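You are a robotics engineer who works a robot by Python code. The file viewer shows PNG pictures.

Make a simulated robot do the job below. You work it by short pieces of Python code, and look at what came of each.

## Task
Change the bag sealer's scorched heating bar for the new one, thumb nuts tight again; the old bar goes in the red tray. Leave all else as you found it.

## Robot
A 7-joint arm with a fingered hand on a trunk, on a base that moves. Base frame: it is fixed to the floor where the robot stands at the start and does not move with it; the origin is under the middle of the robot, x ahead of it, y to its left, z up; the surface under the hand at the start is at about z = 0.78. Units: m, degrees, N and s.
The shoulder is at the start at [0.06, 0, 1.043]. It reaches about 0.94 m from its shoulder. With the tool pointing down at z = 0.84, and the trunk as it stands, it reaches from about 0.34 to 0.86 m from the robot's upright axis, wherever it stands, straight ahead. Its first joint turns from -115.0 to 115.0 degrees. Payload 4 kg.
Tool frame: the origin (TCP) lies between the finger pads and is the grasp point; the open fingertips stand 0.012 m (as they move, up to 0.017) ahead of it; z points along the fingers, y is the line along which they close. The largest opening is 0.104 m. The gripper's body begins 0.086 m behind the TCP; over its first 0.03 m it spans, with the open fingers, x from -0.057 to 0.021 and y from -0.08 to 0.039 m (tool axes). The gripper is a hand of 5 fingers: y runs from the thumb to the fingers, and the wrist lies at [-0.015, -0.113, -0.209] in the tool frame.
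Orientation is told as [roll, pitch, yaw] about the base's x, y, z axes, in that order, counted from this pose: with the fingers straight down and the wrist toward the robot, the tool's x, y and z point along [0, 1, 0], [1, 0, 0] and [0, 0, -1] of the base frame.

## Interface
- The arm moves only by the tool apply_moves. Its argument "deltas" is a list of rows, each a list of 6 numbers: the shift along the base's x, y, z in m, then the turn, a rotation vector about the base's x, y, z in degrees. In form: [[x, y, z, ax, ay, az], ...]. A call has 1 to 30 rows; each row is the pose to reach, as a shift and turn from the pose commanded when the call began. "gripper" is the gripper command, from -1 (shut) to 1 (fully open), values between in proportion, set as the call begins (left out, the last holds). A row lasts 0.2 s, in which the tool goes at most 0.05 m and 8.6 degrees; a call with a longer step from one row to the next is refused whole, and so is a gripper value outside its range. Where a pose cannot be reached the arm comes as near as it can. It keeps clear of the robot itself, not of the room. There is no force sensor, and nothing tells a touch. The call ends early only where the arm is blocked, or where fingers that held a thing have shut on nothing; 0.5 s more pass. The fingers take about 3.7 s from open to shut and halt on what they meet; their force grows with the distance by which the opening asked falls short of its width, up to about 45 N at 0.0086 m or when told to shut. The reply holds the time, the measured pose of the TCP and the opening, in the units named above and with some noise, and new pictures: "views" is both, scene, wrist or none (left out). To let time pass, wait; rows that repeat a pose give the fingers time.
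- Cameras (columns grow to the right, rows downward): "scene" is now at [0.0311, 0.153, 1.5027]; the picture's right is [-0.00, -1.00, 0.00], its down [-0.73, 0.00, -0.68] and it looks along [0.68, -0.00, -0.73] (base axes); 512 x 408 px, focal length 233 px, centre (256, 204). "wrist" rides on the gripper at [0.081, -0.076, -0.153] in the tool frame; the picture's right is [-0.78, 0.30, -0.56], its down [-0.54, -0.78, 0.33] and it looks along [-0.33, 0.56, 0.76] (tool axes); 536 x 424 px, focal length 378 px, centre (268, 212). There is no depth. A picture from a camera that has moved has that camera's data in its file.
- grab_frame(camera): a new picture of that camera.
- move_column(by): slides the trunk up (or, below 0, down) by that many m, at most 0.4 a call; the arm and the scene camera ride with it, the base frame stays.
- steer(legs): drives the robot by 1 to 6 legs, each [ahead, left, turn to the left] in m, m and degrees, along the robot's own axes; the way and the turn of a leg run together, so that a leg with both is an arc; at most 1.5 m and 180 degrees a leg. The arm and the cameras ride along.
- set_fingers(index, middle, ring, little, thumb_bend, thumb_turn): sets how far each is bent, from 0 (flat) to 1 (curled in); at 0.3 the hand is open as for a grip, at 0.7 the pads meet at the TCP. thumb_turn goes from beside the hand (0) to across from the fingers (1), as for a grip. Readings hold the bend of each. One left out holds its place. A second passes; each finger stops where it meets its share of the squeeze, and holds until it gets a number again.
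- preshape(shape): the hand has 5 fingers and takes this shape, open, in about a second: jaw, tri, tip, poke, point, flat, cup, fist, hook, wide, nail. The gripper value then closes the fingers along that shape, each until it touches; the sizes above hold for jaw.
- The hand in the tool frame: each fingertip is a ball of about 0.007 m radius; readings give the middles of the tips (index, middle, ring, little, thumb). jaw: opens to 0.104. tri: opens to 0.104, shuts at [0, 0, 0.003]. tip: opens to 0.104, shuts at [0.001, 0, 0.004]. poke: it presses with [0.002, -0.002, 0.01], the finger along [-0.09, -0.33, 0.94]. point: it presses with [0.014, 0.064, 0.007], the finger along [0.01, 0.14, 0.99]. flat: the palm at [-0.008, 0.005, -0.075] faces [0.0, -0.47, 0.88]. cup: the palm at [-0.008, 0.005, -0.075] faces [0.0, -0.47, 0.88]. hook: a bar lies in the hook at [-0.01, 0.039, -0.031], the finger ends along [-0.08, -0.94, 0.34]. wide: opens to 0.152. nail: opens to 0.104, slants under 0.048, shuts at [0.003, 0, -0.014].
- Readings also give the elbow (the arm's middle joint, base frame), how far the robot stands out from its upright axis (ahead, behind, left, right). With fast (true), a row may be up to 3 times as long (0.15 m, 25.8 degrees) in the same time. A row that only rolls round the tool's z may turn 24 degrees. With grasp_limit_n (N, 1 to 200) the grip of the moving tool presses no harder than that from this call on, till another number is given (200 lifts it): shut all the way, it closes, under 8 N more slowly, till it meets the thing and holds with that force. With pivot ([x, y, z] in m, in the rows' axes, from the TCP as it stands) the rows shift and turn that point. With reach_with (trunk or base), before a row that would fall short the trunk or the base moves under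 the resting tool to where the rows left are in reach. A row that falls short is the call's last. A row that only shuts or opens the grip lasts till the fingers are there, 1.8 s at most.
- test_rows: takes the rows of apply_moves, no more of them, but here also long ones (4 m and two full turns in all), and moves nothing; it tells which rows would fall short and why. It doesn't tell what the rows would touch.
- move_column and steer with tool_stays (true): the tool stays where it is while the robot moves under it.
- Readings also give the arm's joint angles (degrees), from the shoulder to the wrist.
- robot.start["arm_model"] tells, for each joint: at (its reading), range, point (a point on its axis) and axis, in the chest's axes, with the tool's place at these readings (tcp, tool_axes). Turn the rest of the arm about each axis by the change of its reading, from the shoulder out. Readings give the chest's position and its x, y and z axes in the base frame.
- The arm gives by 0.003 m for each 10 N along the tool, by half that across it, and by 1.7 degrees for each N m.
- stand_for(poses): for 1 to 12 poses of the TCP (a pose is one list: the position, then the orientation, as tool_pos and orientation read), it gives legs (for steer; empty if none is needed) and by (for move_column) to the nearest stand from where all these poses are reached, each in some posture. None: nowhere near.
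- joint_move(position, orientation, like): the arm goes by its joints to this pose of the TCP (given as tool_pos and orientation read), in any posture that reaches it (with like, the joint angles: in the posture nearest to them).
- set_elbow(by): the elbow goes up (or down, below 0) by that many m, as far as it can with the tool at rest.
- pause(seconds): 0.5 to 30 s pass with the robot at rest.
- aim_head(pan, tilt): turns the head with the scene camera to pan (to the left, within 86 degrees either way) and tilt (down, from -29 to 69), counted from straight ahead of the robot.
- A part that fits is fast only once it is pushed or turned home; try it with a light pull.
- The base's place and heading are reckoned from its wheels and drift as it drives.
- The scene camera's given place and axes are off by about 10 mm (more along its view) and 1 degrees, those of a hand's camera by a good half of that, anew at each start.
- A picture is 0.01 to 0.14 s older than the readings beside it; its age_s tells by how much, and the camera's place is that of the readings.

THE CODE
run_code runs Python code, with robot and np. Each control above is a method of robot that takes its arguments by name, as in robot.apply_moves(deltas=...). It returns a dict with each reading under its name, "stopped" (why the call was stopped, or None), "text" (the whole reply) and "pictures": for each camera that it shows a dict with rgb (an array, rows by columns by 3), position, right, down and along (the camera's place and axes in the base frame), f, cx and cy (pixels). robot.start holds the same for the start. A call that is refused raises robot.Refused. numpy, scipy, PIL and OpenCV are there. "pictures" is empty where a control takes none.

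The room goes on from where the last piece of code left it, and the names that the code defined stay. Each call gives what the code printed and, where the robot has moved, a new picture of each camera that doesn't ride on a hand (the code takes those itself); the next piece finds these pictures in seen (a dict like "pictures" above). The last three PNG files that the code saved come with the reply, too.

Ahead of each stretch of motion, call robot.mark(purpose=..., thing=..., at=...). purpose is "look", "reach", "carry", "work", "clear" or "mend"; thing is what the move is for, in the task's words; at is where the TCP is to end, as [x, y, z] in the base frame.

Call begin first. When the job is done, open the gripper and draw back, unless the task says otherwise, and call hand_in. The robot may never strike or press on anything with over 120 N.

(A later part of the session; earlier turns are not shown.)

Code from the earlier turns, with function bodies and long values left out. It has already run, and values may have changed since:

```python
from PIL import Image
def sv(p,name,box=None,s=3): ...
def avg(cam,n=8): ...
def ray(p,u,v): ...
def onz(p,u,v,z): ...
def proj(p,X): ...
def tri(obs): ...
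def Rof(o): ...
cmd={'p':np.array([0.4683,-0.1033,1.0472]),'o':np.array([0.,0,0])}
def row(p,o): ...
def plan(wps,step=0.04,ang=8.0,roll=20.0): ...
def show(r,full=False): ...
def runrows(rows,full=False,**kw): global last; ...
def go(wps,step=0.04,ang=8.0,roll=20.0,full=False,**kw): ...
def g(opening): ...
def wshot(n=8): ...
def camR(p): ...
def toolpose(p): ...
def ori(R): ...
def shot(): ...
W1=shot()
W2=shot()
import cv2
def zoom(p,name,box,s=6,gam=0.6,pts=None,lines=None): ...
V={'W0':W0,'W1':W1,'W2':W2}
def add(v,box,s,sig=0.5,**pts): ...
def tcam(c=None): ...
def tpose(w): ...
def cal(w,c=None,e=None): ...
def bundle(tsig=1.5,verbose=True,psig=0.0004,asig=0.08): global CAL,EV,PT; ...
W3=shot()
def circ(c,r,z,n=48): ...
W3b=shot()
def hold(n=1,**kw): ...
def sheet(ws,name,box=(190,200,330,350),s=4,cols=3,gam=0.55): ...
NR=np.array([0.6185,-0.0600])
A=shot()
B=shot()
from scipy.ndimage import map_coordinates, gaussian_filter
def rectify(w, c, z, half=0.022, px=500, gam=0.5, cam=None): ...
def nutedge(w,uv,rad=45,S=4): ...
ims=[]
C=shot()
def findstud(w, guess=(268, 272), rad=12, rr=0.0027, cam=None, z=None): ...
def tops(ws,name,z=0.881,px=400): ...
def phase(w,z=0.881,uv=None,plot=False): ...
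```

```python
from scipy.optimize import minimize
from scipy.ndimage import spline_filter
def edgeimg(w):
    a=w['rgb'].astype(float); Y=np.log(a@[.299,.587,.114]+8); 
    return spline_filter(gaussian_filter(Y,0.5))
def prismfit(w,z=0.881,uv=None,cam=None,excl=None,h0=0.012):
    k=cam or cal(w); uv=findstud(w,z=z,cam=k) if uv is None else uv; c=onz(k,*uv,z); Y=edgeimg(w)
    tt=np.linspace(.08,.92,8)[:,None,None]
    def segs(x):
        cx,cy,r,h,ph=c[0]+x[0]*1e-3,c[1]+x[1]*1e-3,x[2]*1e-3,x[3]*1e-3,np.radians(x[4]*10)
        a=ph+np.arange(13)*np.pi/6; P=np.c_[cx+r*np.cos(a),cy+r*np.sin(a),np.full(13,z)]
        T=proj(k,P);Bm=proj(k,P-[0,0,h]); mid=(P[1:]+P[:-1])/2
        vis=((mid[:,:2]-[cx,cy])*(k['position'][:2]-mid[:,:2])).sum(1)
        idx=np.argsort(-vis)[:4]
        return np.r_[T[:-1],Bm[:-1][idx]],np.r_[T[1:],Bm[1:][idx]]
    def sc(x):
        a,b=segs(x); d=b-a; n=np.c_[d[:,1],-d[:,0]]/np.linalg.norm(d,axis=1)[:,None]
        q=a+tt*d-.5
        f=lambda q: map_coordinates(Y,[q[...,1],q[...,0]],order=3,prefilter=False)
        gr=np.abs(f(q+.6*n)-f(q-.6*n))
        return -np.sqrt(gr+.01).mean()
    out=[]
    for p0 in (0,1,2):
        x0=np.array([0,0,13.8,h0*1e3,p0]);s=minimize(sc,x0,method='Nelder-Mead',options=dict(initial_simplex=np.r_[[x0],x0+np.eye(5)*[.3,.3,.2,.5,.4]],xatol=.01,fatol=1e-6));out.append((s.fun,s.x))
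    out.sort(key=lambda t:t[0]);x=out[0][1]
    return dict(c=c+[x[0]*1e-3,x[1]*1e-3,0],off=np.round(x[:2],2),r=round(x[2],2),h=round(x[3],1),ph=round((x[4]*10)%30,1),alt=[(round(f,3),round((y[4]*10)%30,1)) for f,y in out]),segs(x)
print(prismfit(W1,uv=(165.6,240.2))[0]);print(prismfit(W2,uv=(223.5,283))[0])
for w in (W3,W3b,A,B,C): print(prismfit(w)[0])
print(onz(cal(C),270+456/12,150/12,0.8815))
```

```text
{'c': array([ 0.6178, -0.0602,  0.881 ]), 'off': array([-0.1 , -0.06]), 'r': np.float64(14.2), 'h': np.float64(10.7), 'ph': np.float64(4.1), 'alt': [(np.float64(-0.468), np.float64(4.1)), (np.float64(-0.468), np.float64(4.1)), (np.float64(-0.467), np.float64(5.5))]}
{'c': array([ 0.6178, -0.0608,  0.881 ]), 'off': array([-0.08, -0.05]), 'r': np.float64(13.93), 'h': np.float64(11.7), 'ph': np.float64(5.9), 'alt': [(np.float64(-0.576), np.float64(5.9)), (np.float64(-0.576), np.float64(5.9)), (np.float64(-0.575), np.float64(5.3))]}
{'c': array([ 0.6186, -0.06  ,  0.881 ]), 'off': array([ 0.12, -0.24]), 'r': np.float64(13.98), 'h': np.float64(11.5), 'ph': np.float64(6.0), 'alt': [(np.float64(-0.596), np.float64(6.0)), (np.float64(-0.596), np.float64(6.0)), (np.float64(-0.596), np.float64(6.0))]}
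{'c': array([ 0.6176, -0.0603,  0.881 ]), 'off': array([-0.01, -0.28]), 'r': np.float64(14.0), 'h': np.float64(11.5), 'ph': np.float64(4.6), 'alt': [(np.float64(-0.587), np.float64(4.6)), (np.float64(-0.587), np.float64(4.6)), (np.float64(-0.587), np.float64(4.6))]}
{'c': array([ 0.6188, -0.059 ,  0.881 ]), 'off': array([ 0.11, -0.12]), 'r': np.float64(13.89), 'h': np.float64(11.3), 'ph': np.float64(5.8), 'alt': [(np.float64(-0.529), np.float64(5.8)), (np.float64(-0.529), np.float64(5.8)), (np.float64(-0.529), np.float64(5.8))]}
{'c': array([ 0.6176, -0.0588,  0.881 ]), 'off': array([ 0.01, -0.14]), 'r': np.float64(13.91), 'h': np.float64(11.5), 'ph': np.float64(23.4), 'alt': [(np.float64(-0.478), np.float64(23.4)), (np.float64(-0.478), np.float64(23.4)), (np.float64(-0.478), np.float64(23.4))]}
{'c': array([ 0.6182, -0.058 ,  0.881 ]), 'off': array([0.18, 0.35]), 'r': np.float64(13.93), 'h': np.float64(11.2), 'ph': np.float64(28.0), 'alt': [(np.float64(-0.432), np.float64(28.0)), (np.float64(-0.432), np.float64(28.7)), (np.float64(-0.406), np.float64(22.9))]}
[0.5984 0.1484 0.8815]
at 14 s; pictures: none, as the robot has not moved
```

```python
def back(c,yaw,z,op=0.043,up=0.004,roll=22):
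    y0=cmd['o'][2];s=np.sign(yaw-y0);zt=max(z,cmd['p'][2])+up
    rows=[(cmd['p'].copy(),cmd['o'].copy())]
    if up>0: rows+=plan([([*c,zt],y0+8*s),([*c,zt],yaw-8*s),([*c,z],yaw)],roll=roll)
    else: rows+=plan([([*c,z],y0+8*s),([*c,z],yaw)],roll=roll)
    return runrows(rows,gripper=g(op))
def stroke(c,yaw,dz,F=15,roll=18):
    y0=cmd['o'][2];z=cmd['p'][2];s=np.sign(yaw-y0);m=(y0+yaw)/2
    rows=[(cmd['p'].copy(),cmd['o'].copy())]+plan([([*cmd['p'][:2],z],m-4*s),([*c,z+dz],m+4*s),([*c,z+dz],yaw)],roll=roll)
    return runrows(rows,gripper=-1,grasp_limit_n=F)
NR=np.array([0.6183,-0.0596])
robot.mark(purpose='work',thing='right thumb nut',at=[*NR,0.881])
back(NR,-85,0.8805)
D=shot()
stroke(NR,85,0.0006)
E=shot()
for w in (D,E): print(findstud(w),prismfit(w)[0])
sheet([W3b,C,D,E],'a.png',box=(200,220,310,320),s=6,cols=2,gam=0.5)
```

```text
t 17.4 pos [0.6183, -0.0596, 0.8842] ori [0.4, 0.1, -85.1] open 0.0432  
ptc [ 0.0816 -0.077  -0.1533] ori [  0.3723  -0.0272 -85.1581] base [0.0015, 0.0023, -0.1]
t 21.5 pos [0.6178, -0.06, 0.8809] ori [-0.3, 0.0, 85.0] open 0.0164  
ptc [ 0.0811 -0.0751 -0.154 ] ori [-0.2244 -0.1959 84.8994] base [0.0014, 0.0023, -0.1]
[264.75 272.  ] {'c': array([ 0.6169, -0.0618,  0.881 ]), 'off': array([-0.24, -0.27]), 'r': np.float64(14.15), 'h': np.float64(11.7), 'ph': np.float64(27.5), 'alt': [(np.float64(-0.572), np.float64(27.5)), (np.float64(-0.572), np.float64(28.5)), (np.float64(-0.572), np.float64(28.5))]}
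[265.5  273.25] {'c': array([ 0.6192, -0.0576,  0.881 ]), 'off': array([0.09, 0.54]), 'r': np.float64(14.15), 'h': np.float64(11.2), 'ph': np.float64(7.0), 'alt': [(np.float64(-0.427), np.float64(7.0)), (np.float64(-0.427), np.float64(6.8)), (np.float64(-0.427), np.float64(6.8))]}
at 22 s; pictures: scene, a.png
```

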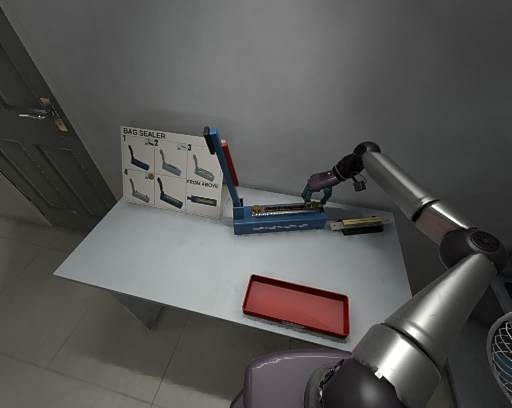

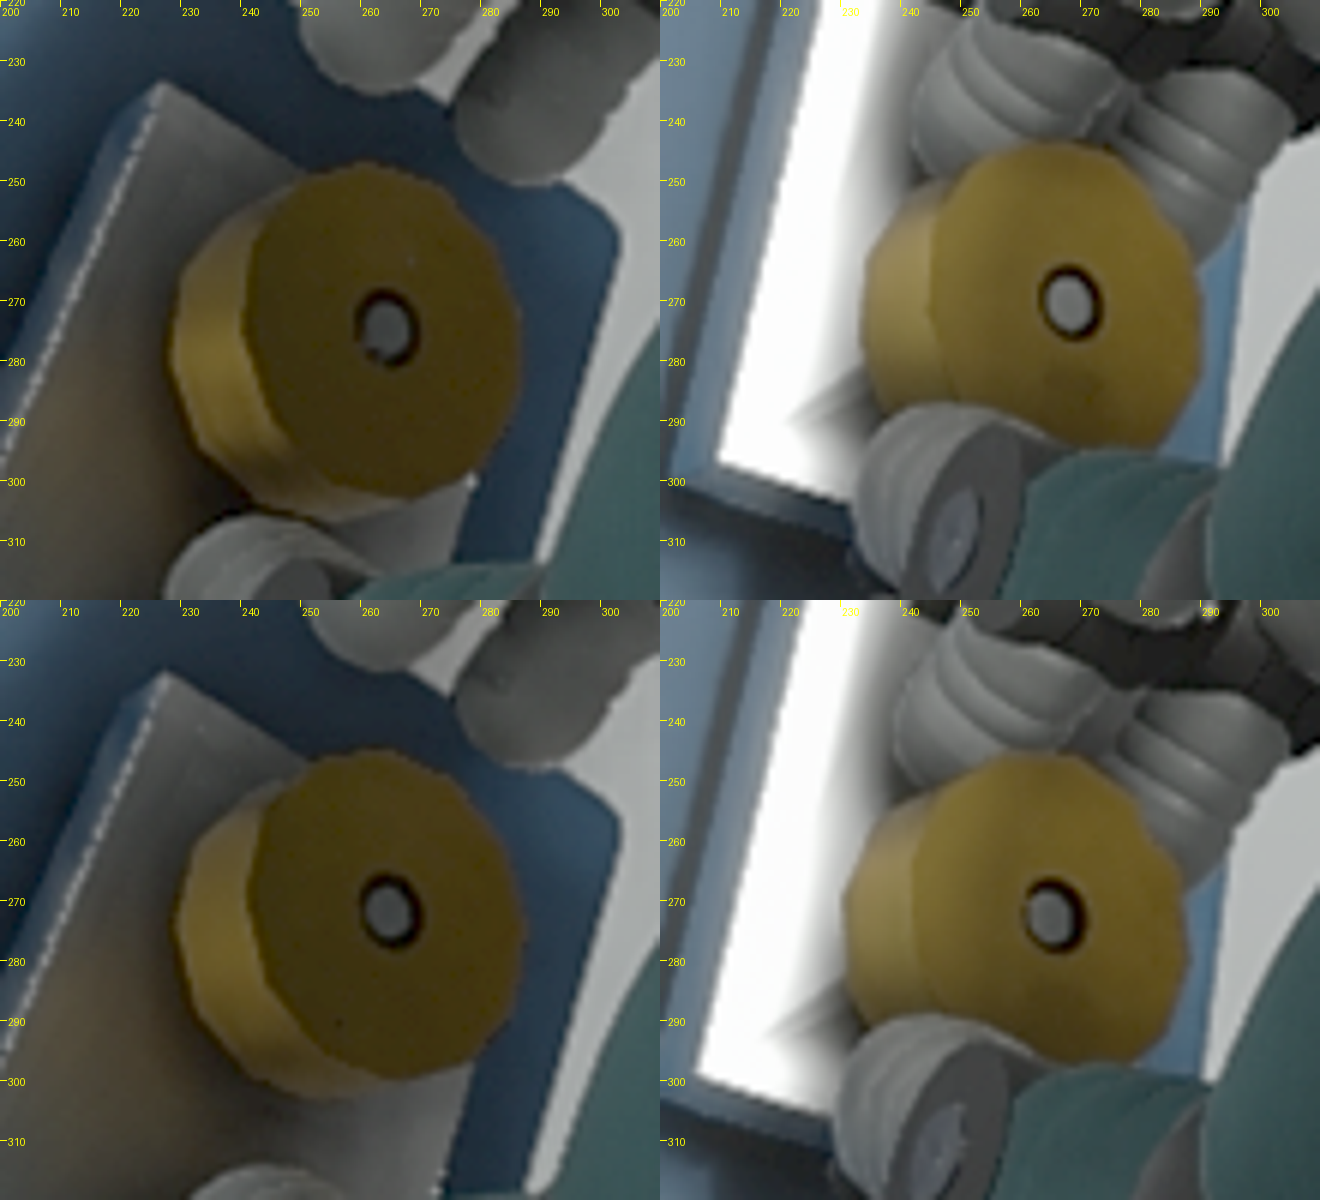

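```python
def shift(a,b,box,m=14):
    A_=cv2.resize(np.log(a['rgb'].astype(np.float32).sum(2)+30)[box[1]:box[3],box[0]:box[2]],None,fx=4,fy=4,interpolation=cv2.INTER_CUBIC)
    B_=cv2.resize(np.log(b['rgb'].astype(np.float32).sum(2)+30)[box[1]-m:box[3]+m,box[0]-m:box[2]+m],None,fx=4,fy=4,interpolation=cv2.INTER_CUBIC)
    r=cv2.matchTemplate(B_,A_,cv2.TM_CCOEFF_NORMED);_,mx,_,loc=cv2.minMaxLoc(r)
    return np.array(loc)/4-m,mx
def nutuv(w,z=0.881): 
    f,_=prismfit(w,z=z); return proj(cal(w),f['c']),f
def rise(ref,w,box):
    s,q=shift(ref,w,box); (a,fa),(b,fb)=nutuv(ref),nutuv(w); d=b-a-s
    k=cal(w);up=proj(k,fb['c']+[0,0,.001])-b
    return dict(rise=round(float(d@up/(up@up)),2),side=round(float((d[0]*up[1]-d[1]*up[0])/np.linalg.norm(up)),2),bg=s,q=round(q,3),uv=b,ph=fb['ph'])
BOXR=(192,270,226,318)
print(rise(C,E,BOXR))
back(NR,-85,0.881)
stroke(NR,85,0.0022)
F=shot();print(rise(C,F,BOXR))
sheet([E,F],'a.png',box=(200,220,310,320),s=6,cols=2,gam=0.5)
```

```text
{'rise': 0.51, 'side': -0.31, 'bg': array([-3.5 ,  2.25]), 'q': 0.997, 'uv': array([265.8943, 272.3376]), 'ph': np.float64(7.0)}
t 25.0 pos [0.6193, -0.06, 0.8831] ori [0.4, 0.1, -84.9] open 0.0443  
t 29.4 pos [0.6163, -0.0592, 0.8833] ori [0.4, -0.3, 84.7] open 0.0212  
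ptc [ 0.0821 -0.076  -0.1536] ori [ 0.4471 -0.2213 84.7084] base [0.0014, 0.0023, -0.1]
{'rise': 0.31, 'side': 0.08, 'bg': array([-1.75,  5.  ]), 'q': 0.996, 'uv': array([267.2661, 274.804 ]), 'ph': np.float64(28.0)}
at 29 s; pictures: scene, a.png
```

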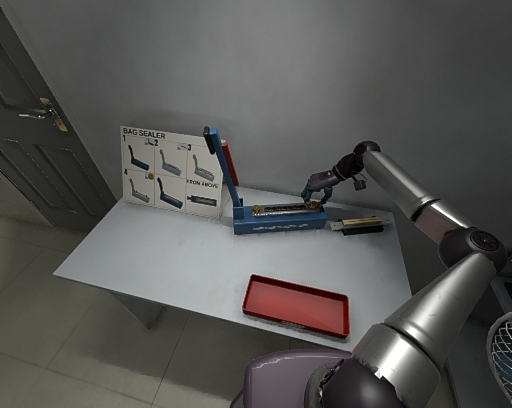

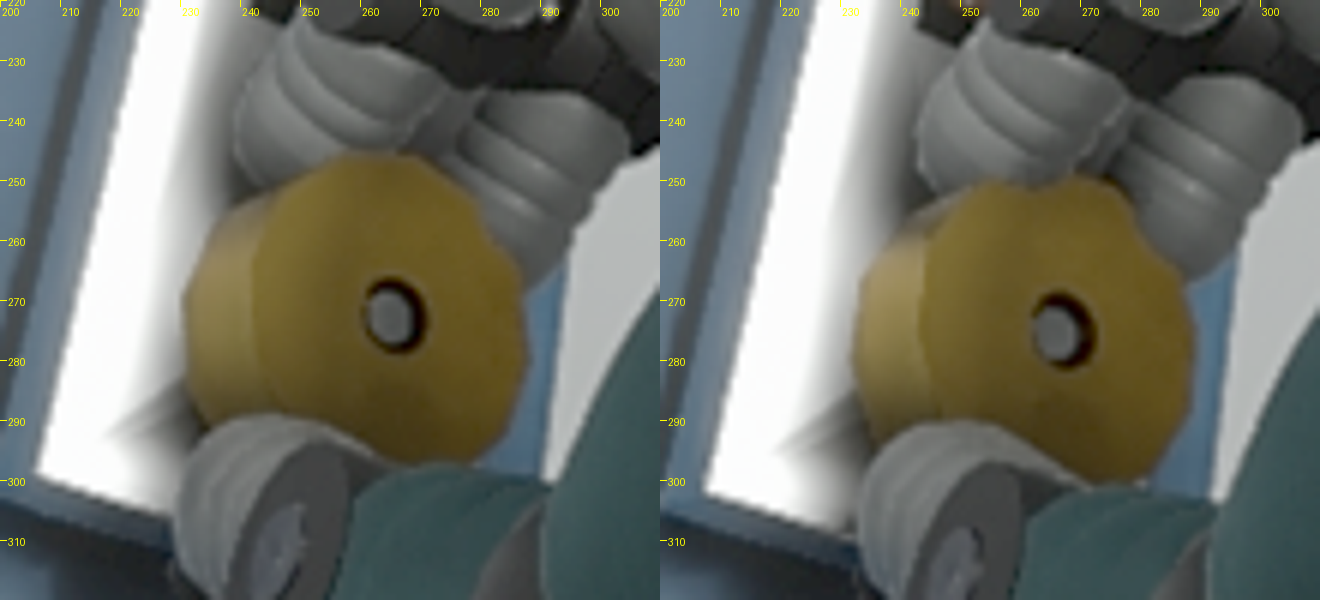

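```python
def back(c,yaw,z,op=0.038,roll=22):
    y0=cmd['o'][2];s=np.sign(yaw-y0)
    rows=[(cmd['p'].copy(),cmd['o'].copy())]+plan([([*c,z],y0+8*s),([*c,z],yaw)],roll=roll)
    return runrows(rows,gripper=g(op))
def stroke(c,yaw,z,dz,F=15,roll=18,nh=2):
    y0=cmd['o'][2];s=np.sign(yaw-y0)
    rows=plan([([*c,z],y0)]*(1+nh)+[([*c,z],yaw-28*s),([*c,z+dz],yaw-20*s),([*c,z+dz],yaw)],roll=max(roll,20))
    return runrows(rows,gripper=-1,grasp_limit_n=F)
back(NR,-85,0.884)
D=shot()
stroke(NR,85,0.8800,0.002)
F=shot();print(rise(C,F,BOXR))
sheet([D,F],'a.png',box=(200,220,310,340),s=6,cols=2,gam=0.5)
```

```text
t 32.8 pos [0.618, -0.0598, 0.8836] ori [0.1, -0.2, -85.1] open 0.0385  
ptc [ 0.0812 -0.0771 -0.1531] ori [  0.1558  -0.2649 -85.1487] base [0.0015, 0.0023, -0.1]
t 36.0 pos [0.6178, -0.06, 0.8802] ori [-0.1, -0.1, 84.7] open 0.019  
ptc [ 0.0821 -0.0761 -0.1517] ori [-0.1867 -0.1896 84.6472] base [0.0014, 0.0023, -0.1]
{'rise': 1.39, 'side': -0.34, 'bg': array([2.  , 1.25]), 'q': 0.998, 'uv': array([272.4441, 270.9806]), 'ph': np.float64(9.7)}
at 36 s; pictures: scene, a.png
```

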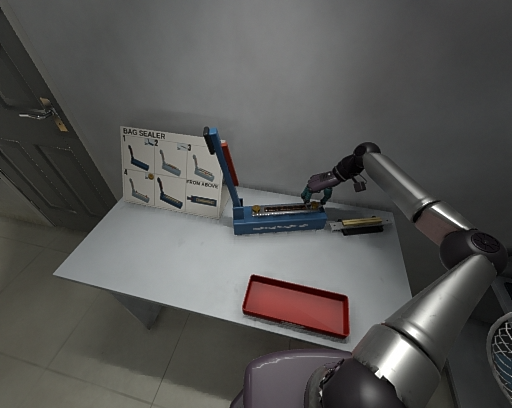

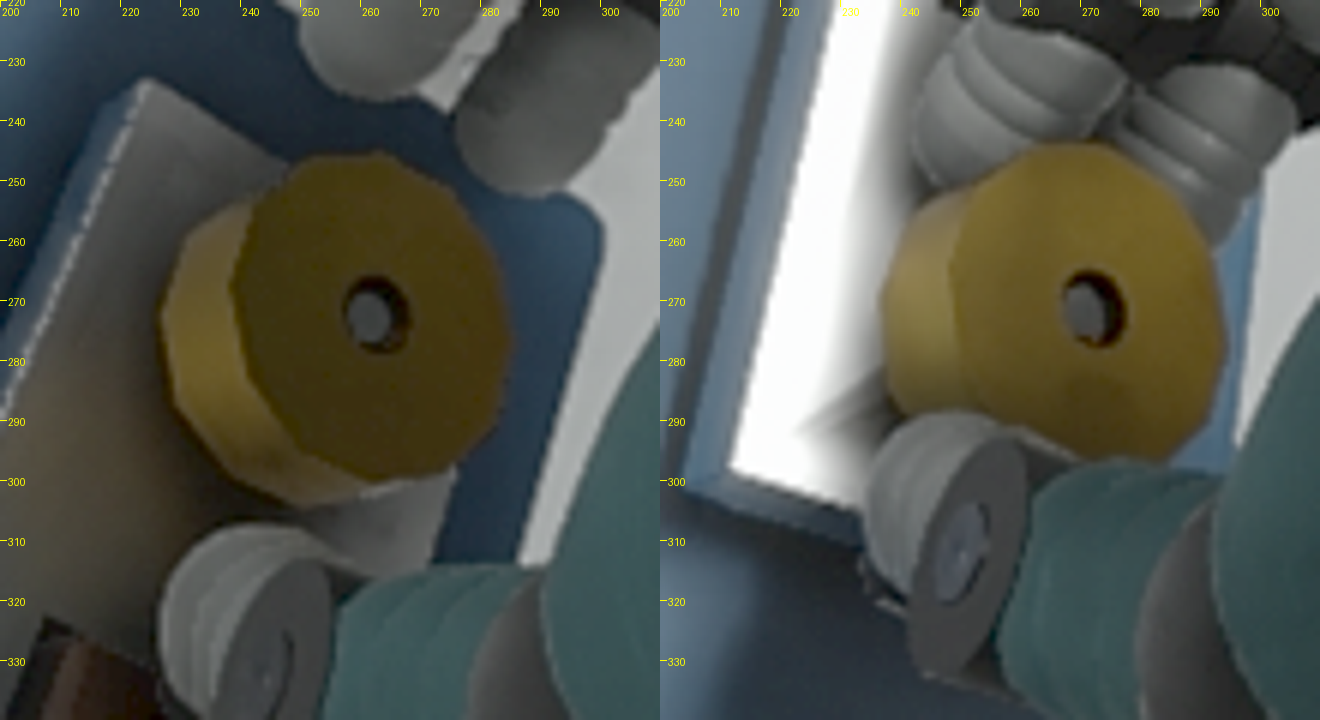

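```python
n=4;prev=1.39;Fs=[]
for i in range(3):
    zz=0.880+0.00047*(n-3)
    back(NR,-85,max(0.884,zz+0.002))
    stroke(NR,85,zz,0.0025); n+=1
    F=shot();Fs.append(F);q=rise(C,F,BOXR);print(n,q)
    if q['rise']>0.47*(n-1)+0.8 or q['q']<0.9: break
sheet(Fs,'a.png',box=(200,220,310,340),s=4,cols=3,gam=0.5)
```

```text
t 39.6 pos [0.6193, -0.0579, 0.8845] ori [0.3, -0.2, -85.0] open 0.0382  
t 42.8 pos [0.6185, -0.0611, 0.8813] ori [-0.1, -0.1, 85.2] open 0.0179  
ptc [ 0.0832 -0.0756 -0.1524] ori [-0.0857 -0.0651 85.1569] base [0.0014, 0.0023, -0.1]
5 {'rise': 1.65, 'side': -0.27, 'bg': array([-1.5 , -0.25]), 'q': 0.998, 'uv': array([269.1873, 269.2965]), 'ph': np.float64(2.3)}
t 46.3 pos [0.6183, -0.059, 0.8849] ori [-0.1, -0.1, -84.9] open 0.0378  
t 49.5 pos [0.6164, -0.0601, 0.8805] ori [-0.4, 0.1, 85.1] open 0.02  
ptc [ 0.0802 -0.075  -0.1534] ori [-0.3536 -0.1215 85.0119] base [0.0014, 0.0023, -0.1]
6 {'rise': 1.92, 'side': -0.45, 'bg': array([-0.5,  0.5]), 'q': 0.998, 'uv': array([270.5763, 270.1156]), 'ph': np.float64(17.0)}
t 53.0 pos [0.6164, -0.0582, 0.8836] ori [0.1, -0.1, -85.0] open 0.0382  
t 56.2 pos [0.6157, -0.0601, 0.8803] ori [-0.3, -0.1, 85.1] open 0.0191  
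ptc [ 0.0807 -0.0758 -0.153 ] ori [-0.157  -0.2443 85.0905] base [0.0014, 0.0023, -0.1]
7 {'rise': 2.45, 'side': -0.49, 'bg': array([0. , 1.5]), 'q': 0.997, 'uv': array([271.7058, 270.9179]), 'ph': np.float64(6.8)}
at 56 s; pictures: scene, a.png
```

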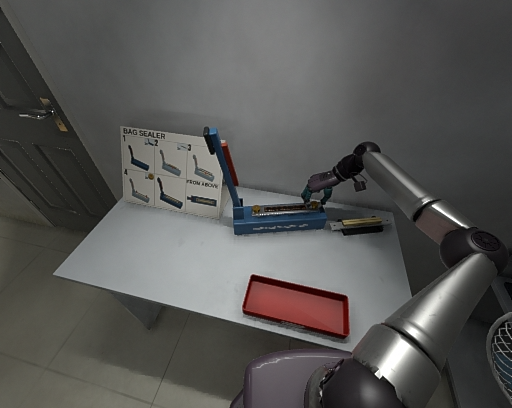

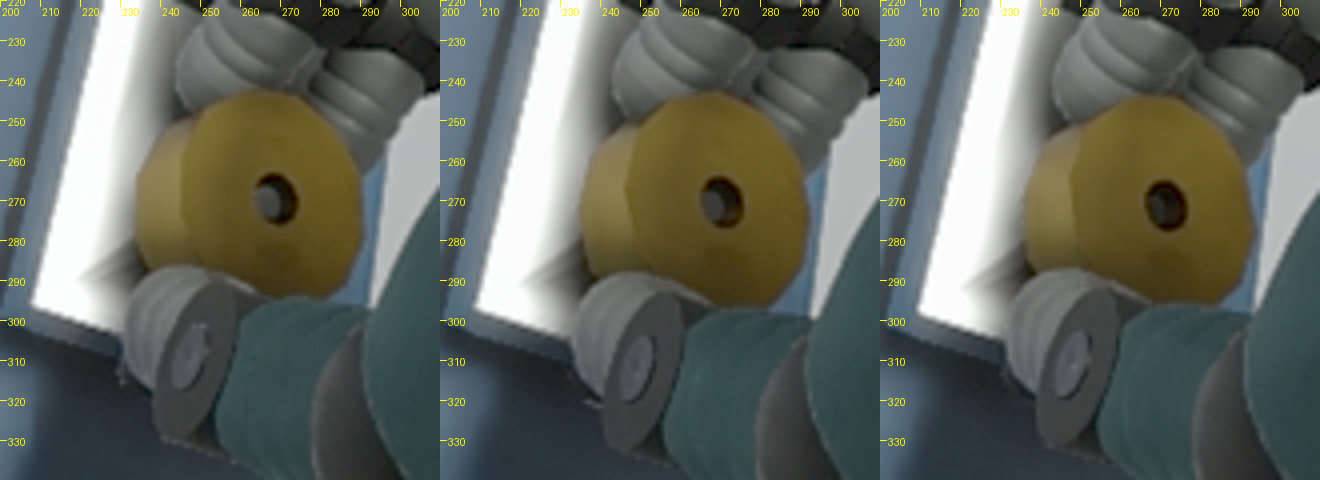

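```python
Fs=[];prev=2.45
for i in range(4):
    zz=0.880+0.00045*(n-3)
    back(NR,-85,max(0.884,zz+0.001))
    stroke(NR,85,zz,0.0025); n+=1
    F=shot();Fs.append(F);q=rise(C,F,BOXR);print(n,q)
    if q['rise']>prev+1.1 or q['q']<0.9: break
    prev=q['rise']
sheet(Fs,'a.png',box=(200,220,310,340),s=4,cols=4,gam=0.5)
```

```text
t 59.9 pos [0.6178, -0.0593, 0.8849] ori [0.1, -0.1, -84.9] open 0.0383  
t 63.1 pos [0.6168, -0.0597, 0.8828] ori [-0.5, -0.2, 85.2] open 0.0195  
ptc [ 0.0809 -0.0775 -0.1528] ori [-0.336  -0.2625 85.1839] base [0.0014, 0.0023, -0.1]
8 {'rise': 2.62, 'side': -0.63, 'bg': array([-1.75,  0.25]), 'q': 0.997, 'uv': array([270.168 , 269.7339]), 'ph': np.float64(25.8)}
t 66.6 pos [0.617, -0.059, 0.886] ori [-0.1, -0.3, -84.8] open 0.038  
t 69.8 pos [0.618, -0.0609, 0.8834] ori [-0.4, -0.1, 85.0] open 0.0182  
ptc [ 0.0815 -0.0755 -0.152 ] ori [-0.3812 -0.0997 84.9654] base [0.0014, 0.0023, -0.1]
9 {'rise': 2.92, 'side': -0.41, 'bg': array([-4.75,  0.  ]), 'q': 0.998, 'uv': array([267.4138, 269.1483]), 'ph': np.float64(11.1)}
t 73.4 pos [0.6183, -0.0588, 0.883] ori [-0.2, -0.1, -84.9] open 0.0376  
t 77.0 pos [0.6189, -0.0587, 0.8847] ori [0.1, 0.0, 85.1] open 0.0193  
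ptc [ 0.0818 -0.0761 -0.1515] ori [ 0.1788 -0.0665 84.9494] base [0.0015, 0.0023, -0.1]
10 {'rise': 6.15, 'side': 0.67, 'bg': array([-6.5 ,  2.25]), 'q': 0.994, 'uv': array([268.8308, 268.9765]), 'ph': np.float64(28.2)}
at 77 s; pictures: scene, a.png
```

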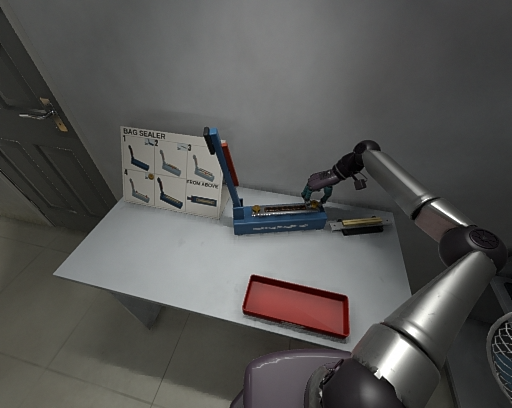

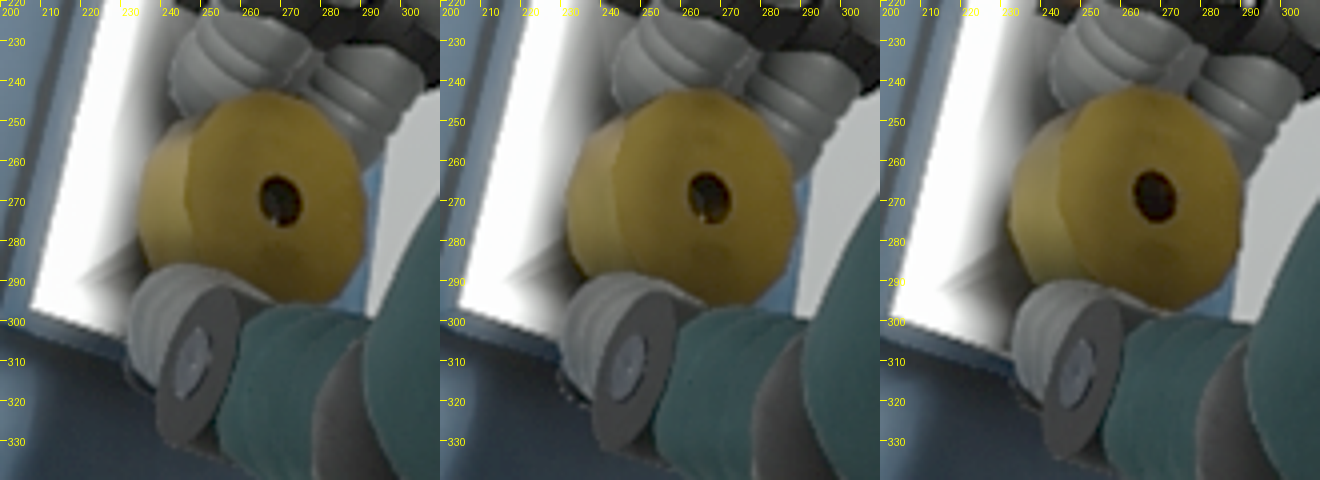

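```python
PR=np.array([0.490,-0.072])
robot.mark(purpose='carry',thing='right thumb nut',at=[*PR,0.792])
Ffree=F
go([([*NR,0.897],85,0.004),([*NR,0.91],85,0.013)],full=True)
G=shot()
zoom(G,'a.png',(170,200,330,350),6)
print(findstud(G))
```

```text
t 78.3 pos [0.6175, -0.0592, 0.9106] ori [0.1, -0.1, 85.1] open 0.0193  
  bend [0.63, 0.64, 1.0, 1.0, 0.62, 1.0] tips [[0.0092, 0.0164, 0.0046], [-0.0084, 0.0156, 0.0042], [-0.0254, -0.0047, -0.0654], [-0.0362, -0.0051, -0.0701], [0.0, -0.0177, 0.0037]] 
  joints [49.5, 79.5, 87.5, 64.2, -44.3, 80.2, -72.7] elbow [0.2849, -0.2623, 1.1076] chest [0.0026, 0.0009, 1.043]
ptc [ 0.0805 -0.0765 -0.1529] ori [ 0.0385 -0.0326 85.0313] base [0.0015, 0.0023, -0.1]
[268.5 268.5]
at 78 s; pictures: scene, a.png
```

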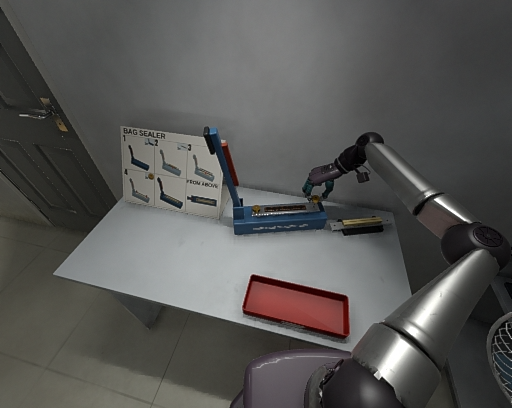

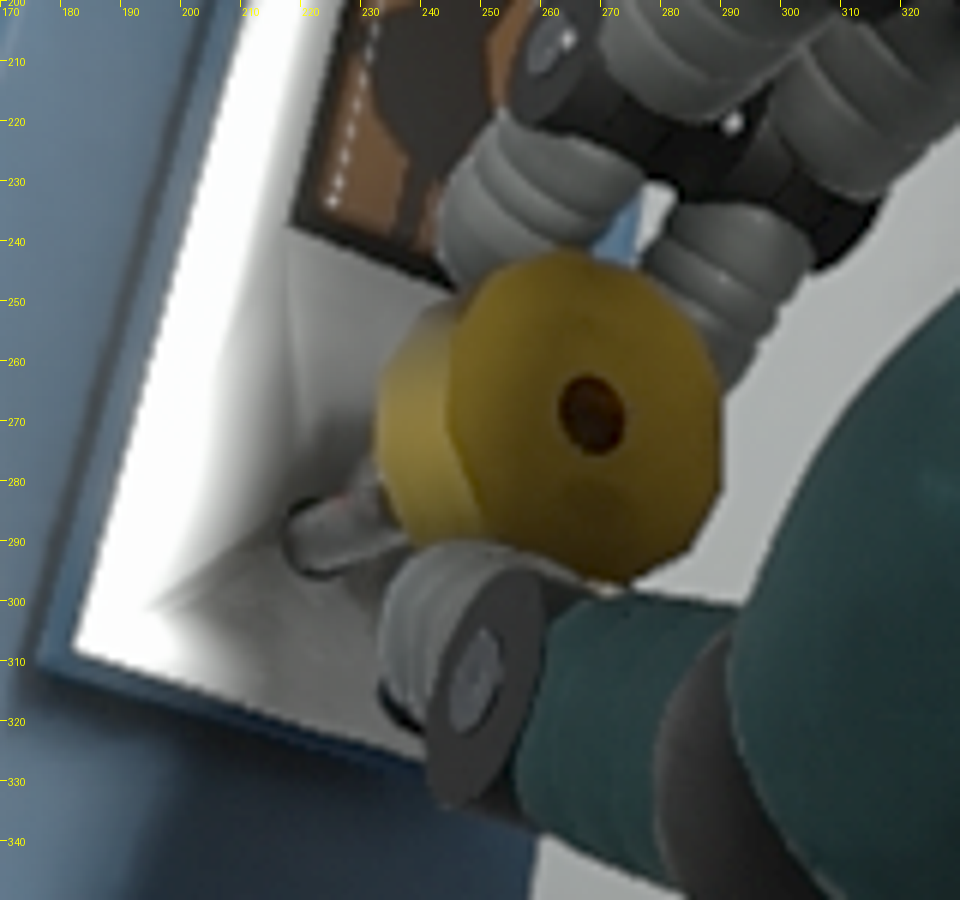

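```python
V['C']=C;V['G']=G;V['W3b']=W3b
zoom(C,'a.png',(40,280,240,424),6)
sv(G,'b.png',None,2)
zoom(G,'c.png',(230,0,350,80),10)
```

```text
at 78 s; pictures: a.png, b.png, c.png
```

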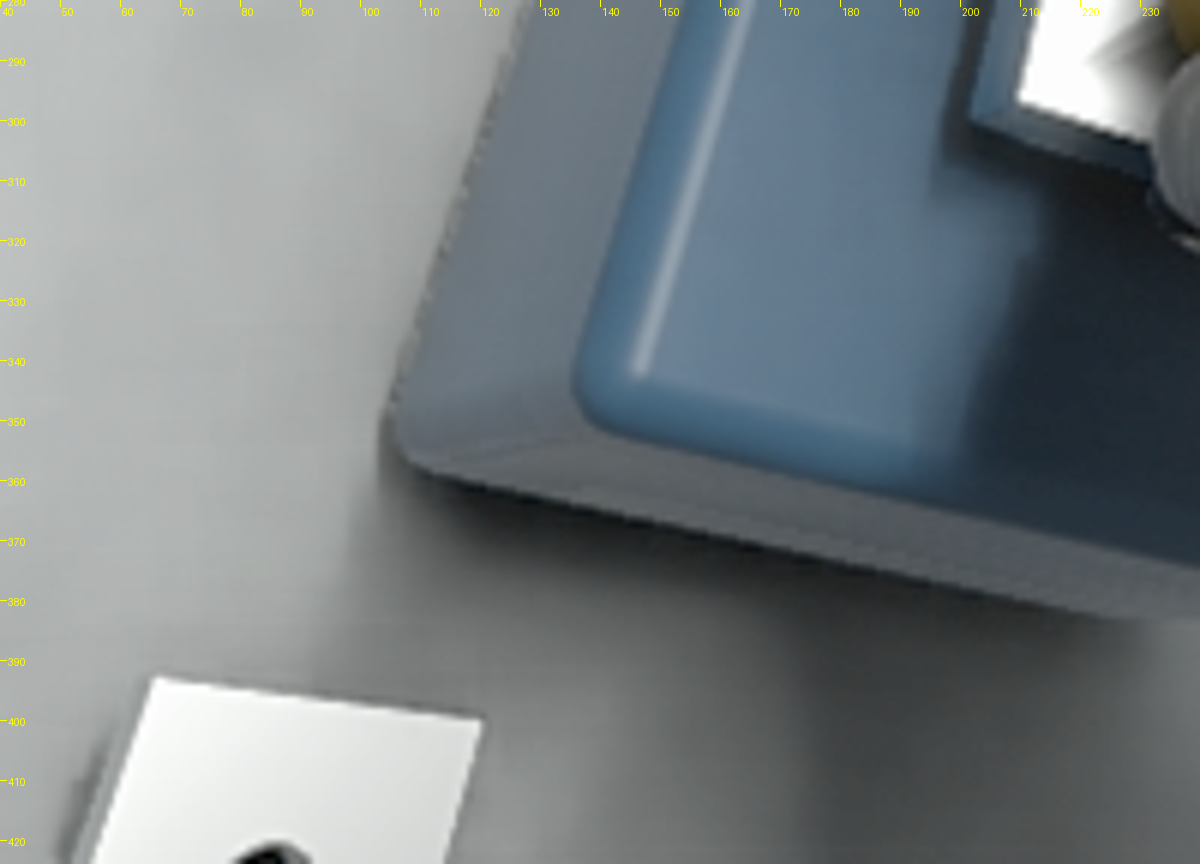

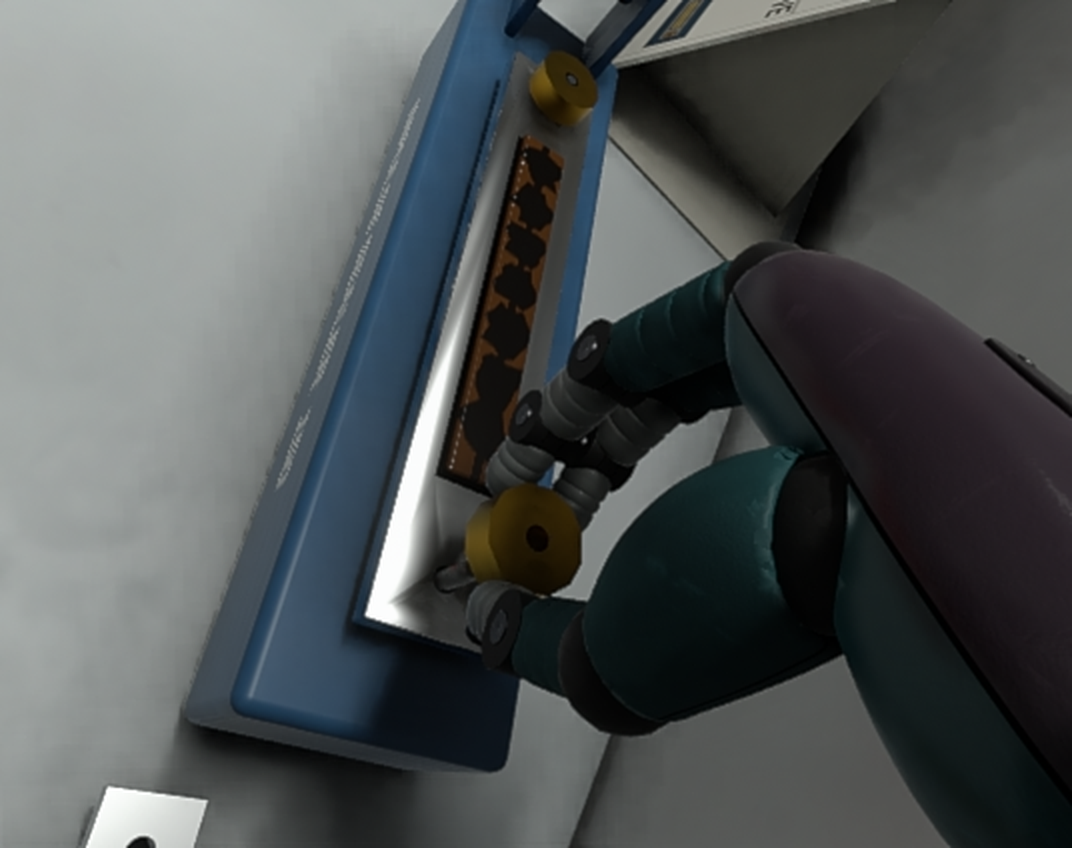

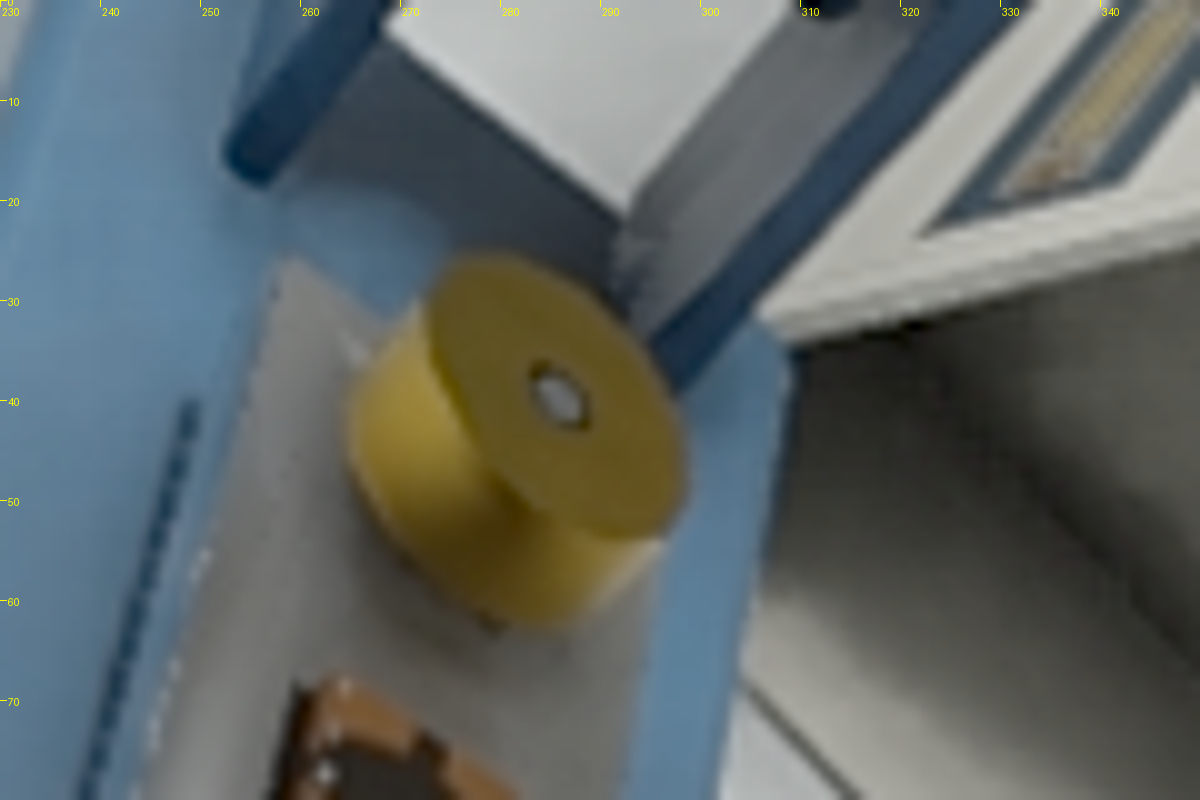

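```python
add('C',(40,280),6,nFL=(155,676),nBL=(484,719),oFR=(1014,100))
add('C',(0,0),1,0.3,studR=(268.25,270.5));add('C',(270,0),12,0.3,studL=(456,150))
add('G',(170,200),6,oFR=(72,651));add('G',(0,0),2,nFL=(107,787),nBL=(208,800));add('G',(230,0),10,0.3,studL=(560,397))
add('W0',(140,125),6,nBL=(357,651))
add('W3b',(180,190),6,0.25,studR=(508,509));add('W3b',(180,190),6,oBR=(283,260))
bundle(1.0,psig=0.0008,asig=0.1)
print('studL',onz(cal(C,e=EV['C']),308,12.5,PT['studR'][2]),onz(cal(G,e=EV['G']),286,39.7,PT['studR'][2]))
print('cheek foot',onz(cal(G),256,18.5,0.854))
print('nut in tool',onz(tcam(),268.5,268.5,-0.001))
```

```text
cal mm [-4.0937 -2.3323  1.4246] +- [1.1554 1.1211 1.0779] deg [-0.2109  0.1378  0.0631] +- [0.2369 0.2261 0.2548] cost 13.19412958118093 39
h1 [ 0.5823 -0.1431  0.8042] [0.7 0.7 1.4]
nBL [ 0.5936 -0.1269  0.8053] [0.8 0.7 2.5]
nFL [ 0.5669 -0.1304  0.8029] [0.7 0.7 1.8]
nrL [ 0.5852 -0.1727  0.8202] [0.9 1.1 1.9]
oBR [ 0.6403 -0.075   0.8658] [0.4 0.6 1.2]
oFR [ 0.5988 -0.0781  0.8666] [0.4 0.4 0.9]
orBR [ 0.625  -0.0289  0.8695] [0.5 0.5 1.1]
orFR [ 0.6066 -0.0302  0.8712] [0.5 0.5 1. ]
restBL [ 0.6196 -0.1688  0.78  ] [0.8 1.6 2.6]
restFL [ 0.5519 -0.1771  0.7805] [1.  1.2 2.3]
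studL [0.6    0.1538 0.8792] [2.4 9.  5.3]
studR [ 0.6182 -0.0596  0.8818] [0.4 0.4 0.8]
tips [ 0.081  -0.0506 -0.625   0.6104  0.2739  0.6164  0.193  -1.3132]
{'C': array([ 0.3, -0.9,  0.6]), 'G': array([-0.2,  0.9, -0.4]), 'W0': array([-0.4, -0.2, -0.1]), 'W1': array([ 0.6, -0.2, -0.4]), 'W2': array([0.1, 0.7, 0. ]), 'W3': array([-0.6, -0.2,  0.4]), 'W3b': array([ 0.2, -0.2, -0.1])}
studL [0.5988 0.1488 0.8818] [0.5991 0.1497 0.8818]
cheek foot [0.5759 0.1883 0.854 ]
nut in tool [-0.0008  0.0028 -0.001 ]
at 78 s; pictures: none, as the robot has not moved
```

```python
PR=np.array([0.478,-0.073])
robot.mark(purpose='carry',thing='right thumb nut',at=[*PR,0.792])
go([([0.56,-0.065,0.915],61),([0.505,-0.070,0.895],37),([0.482,-0.0725,0.85],15),([*PR,0.805],5,0.025),([*PR,0.7925],5,0.005)],full=True)
H=shot()
zoom(H,'a.png',(170,200,330,350),6);sv(H,'b.png',None,2)
print(findstud(H))
```

```text
t 81.6 pos [0.4793, -0.0724, 0.7928] ori [0.0, -0.1, 5.1] open 0.0197  
  bend [0.63, 0.64, 1.0, 1.0, 0.61, 1.0] tips [[0.0075, 0.0162, 0.0045], [-0.0082, 0.016, 0.0034], [-0.0254, -0.0047, -0.0654], [-0.0362, -0.0051, -0.0701], [0.0002, -0.0182, 0.0021]] 
  joints [22.1, 34.7, 5.1, 125.1, -38.4, -18.1, 16.6] elbow [0.2435, -0.0732, 1.3302] chest [0.0013, -0.0001, 1.0431]
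ptc [ 0.0836 -0.0751 -0.1536] ori [-0.1316 -0.2217  4.9914] base [0.0015, 0.0023, -0.1]
[259.  273.5]
at 82 s; pictures: scene, a.png, b.png
```

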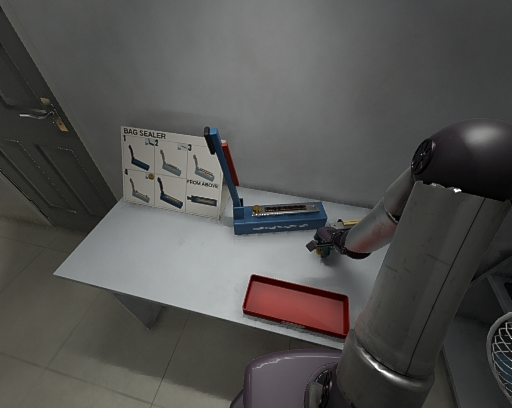

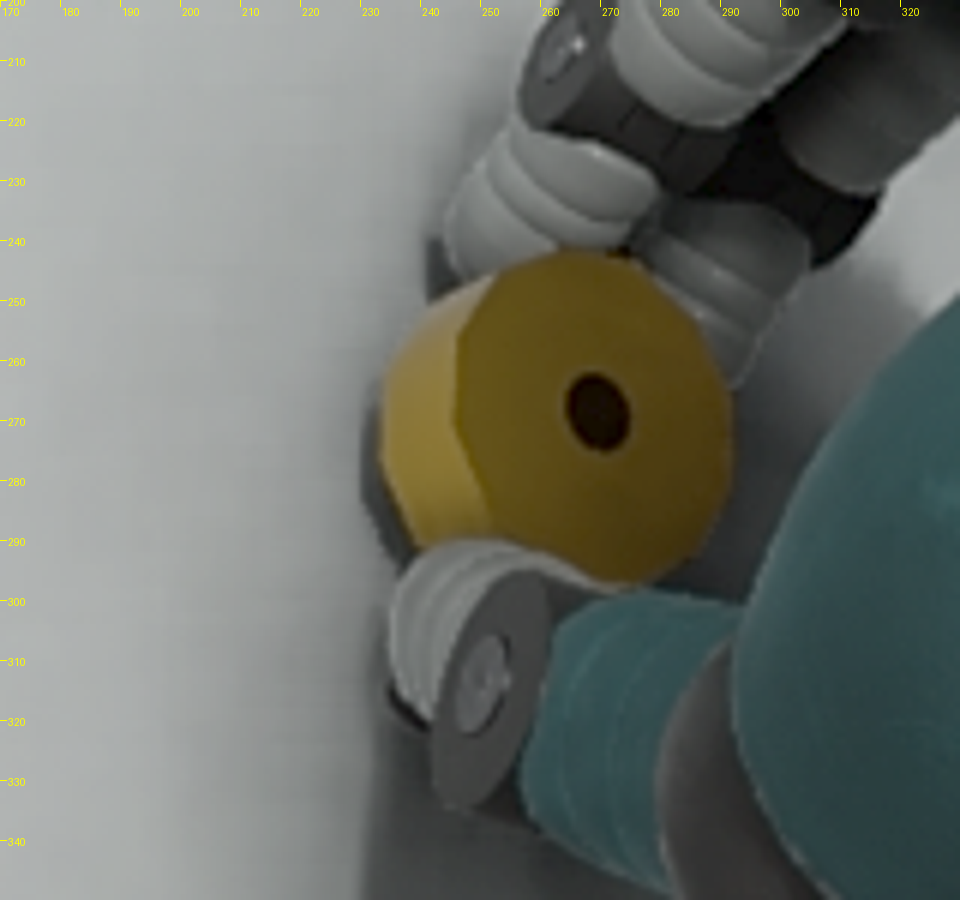

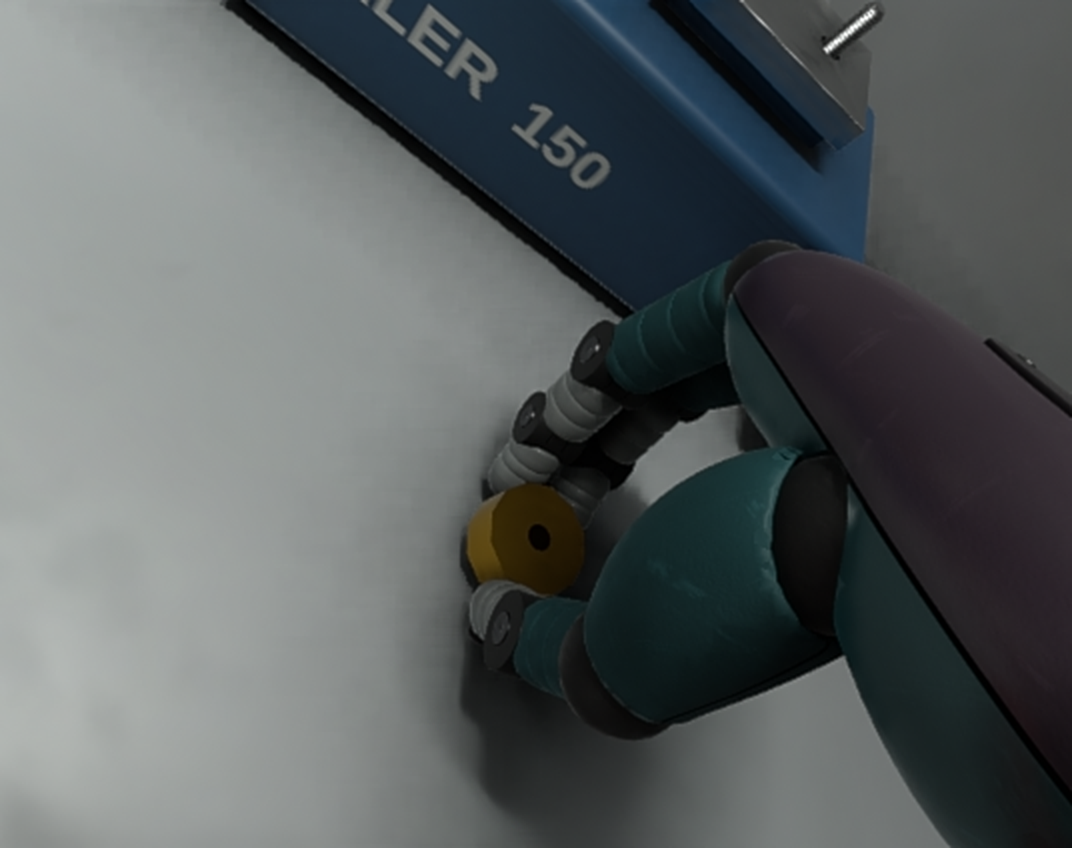

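```python
V['H']=H
go([([*PR,0.791],5)])
robot.mark(purpose='clear',thing='right thumb nut',at=[*PR,0.83])
hold(1,gripper=g(0.038))
H2=shot()
NL=np.array([0.5990,0.1495])
robot.mark(purpose='reach',thing='left thumb nut',at=[*NL,0.881])
go([([*PR,0.83],5,0.02),([0.485,-0.06,0.88],17),([0.51,0.0,0.93],40),([0.565,0.095,0.95],60)],full=True)
L1=shot()
zoom(H2,'a.png',(170,200,330,350),5);zoom(H,'b.png',(310,0,460,100),8);sv(L1,'c.png',None,2)
```

```text
t 82.7 pos [0.4797, -0.072, 0.7919] ori [0.0, -0.2, 5.1] open 0.0195  
t 84.1 pos [0.4801, -0.0724, 0.7913] ori [-0.1, -0.3, 5.1] open 0.0372  
ptc [ 0.0814 -0.0766 -0.1526] ori [-0.0467 -0.458   4.9714] base [0.0015, 0.0023, -0.1]
t 87.0 pos [0.5619, 0.0922, 0.9488] ori [-0.2, 0.2, 60.2] open 0.0371  
  bend [0.55, 0.55, 0.95, 0.96, 0.55, 1.0] tips [[0.009, 0.0262, 0.004], [-0.0092, 0.0269, 0.0041], [-0.0246, -0.0068, -0.0552], [-0.0361, -0.0078, -0.0619], [0.0001, -0.0267, 0.0028]] 
  joints [50.9, 63.9, 85.6, 95.3, -50.1, 49.1, -24.3] elbow [0.2577, -0.2471, 1.1974] chest [0.0022, -0.0011, 1.0438]
ptc [ 0.0825 -0.0743 -0.1535] ori [-0.055   0.1222 60.0741] base [0.0015, 0.0023, -0.1]
at 87 s; pictures: scene, a.png, b.png, c.png
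```

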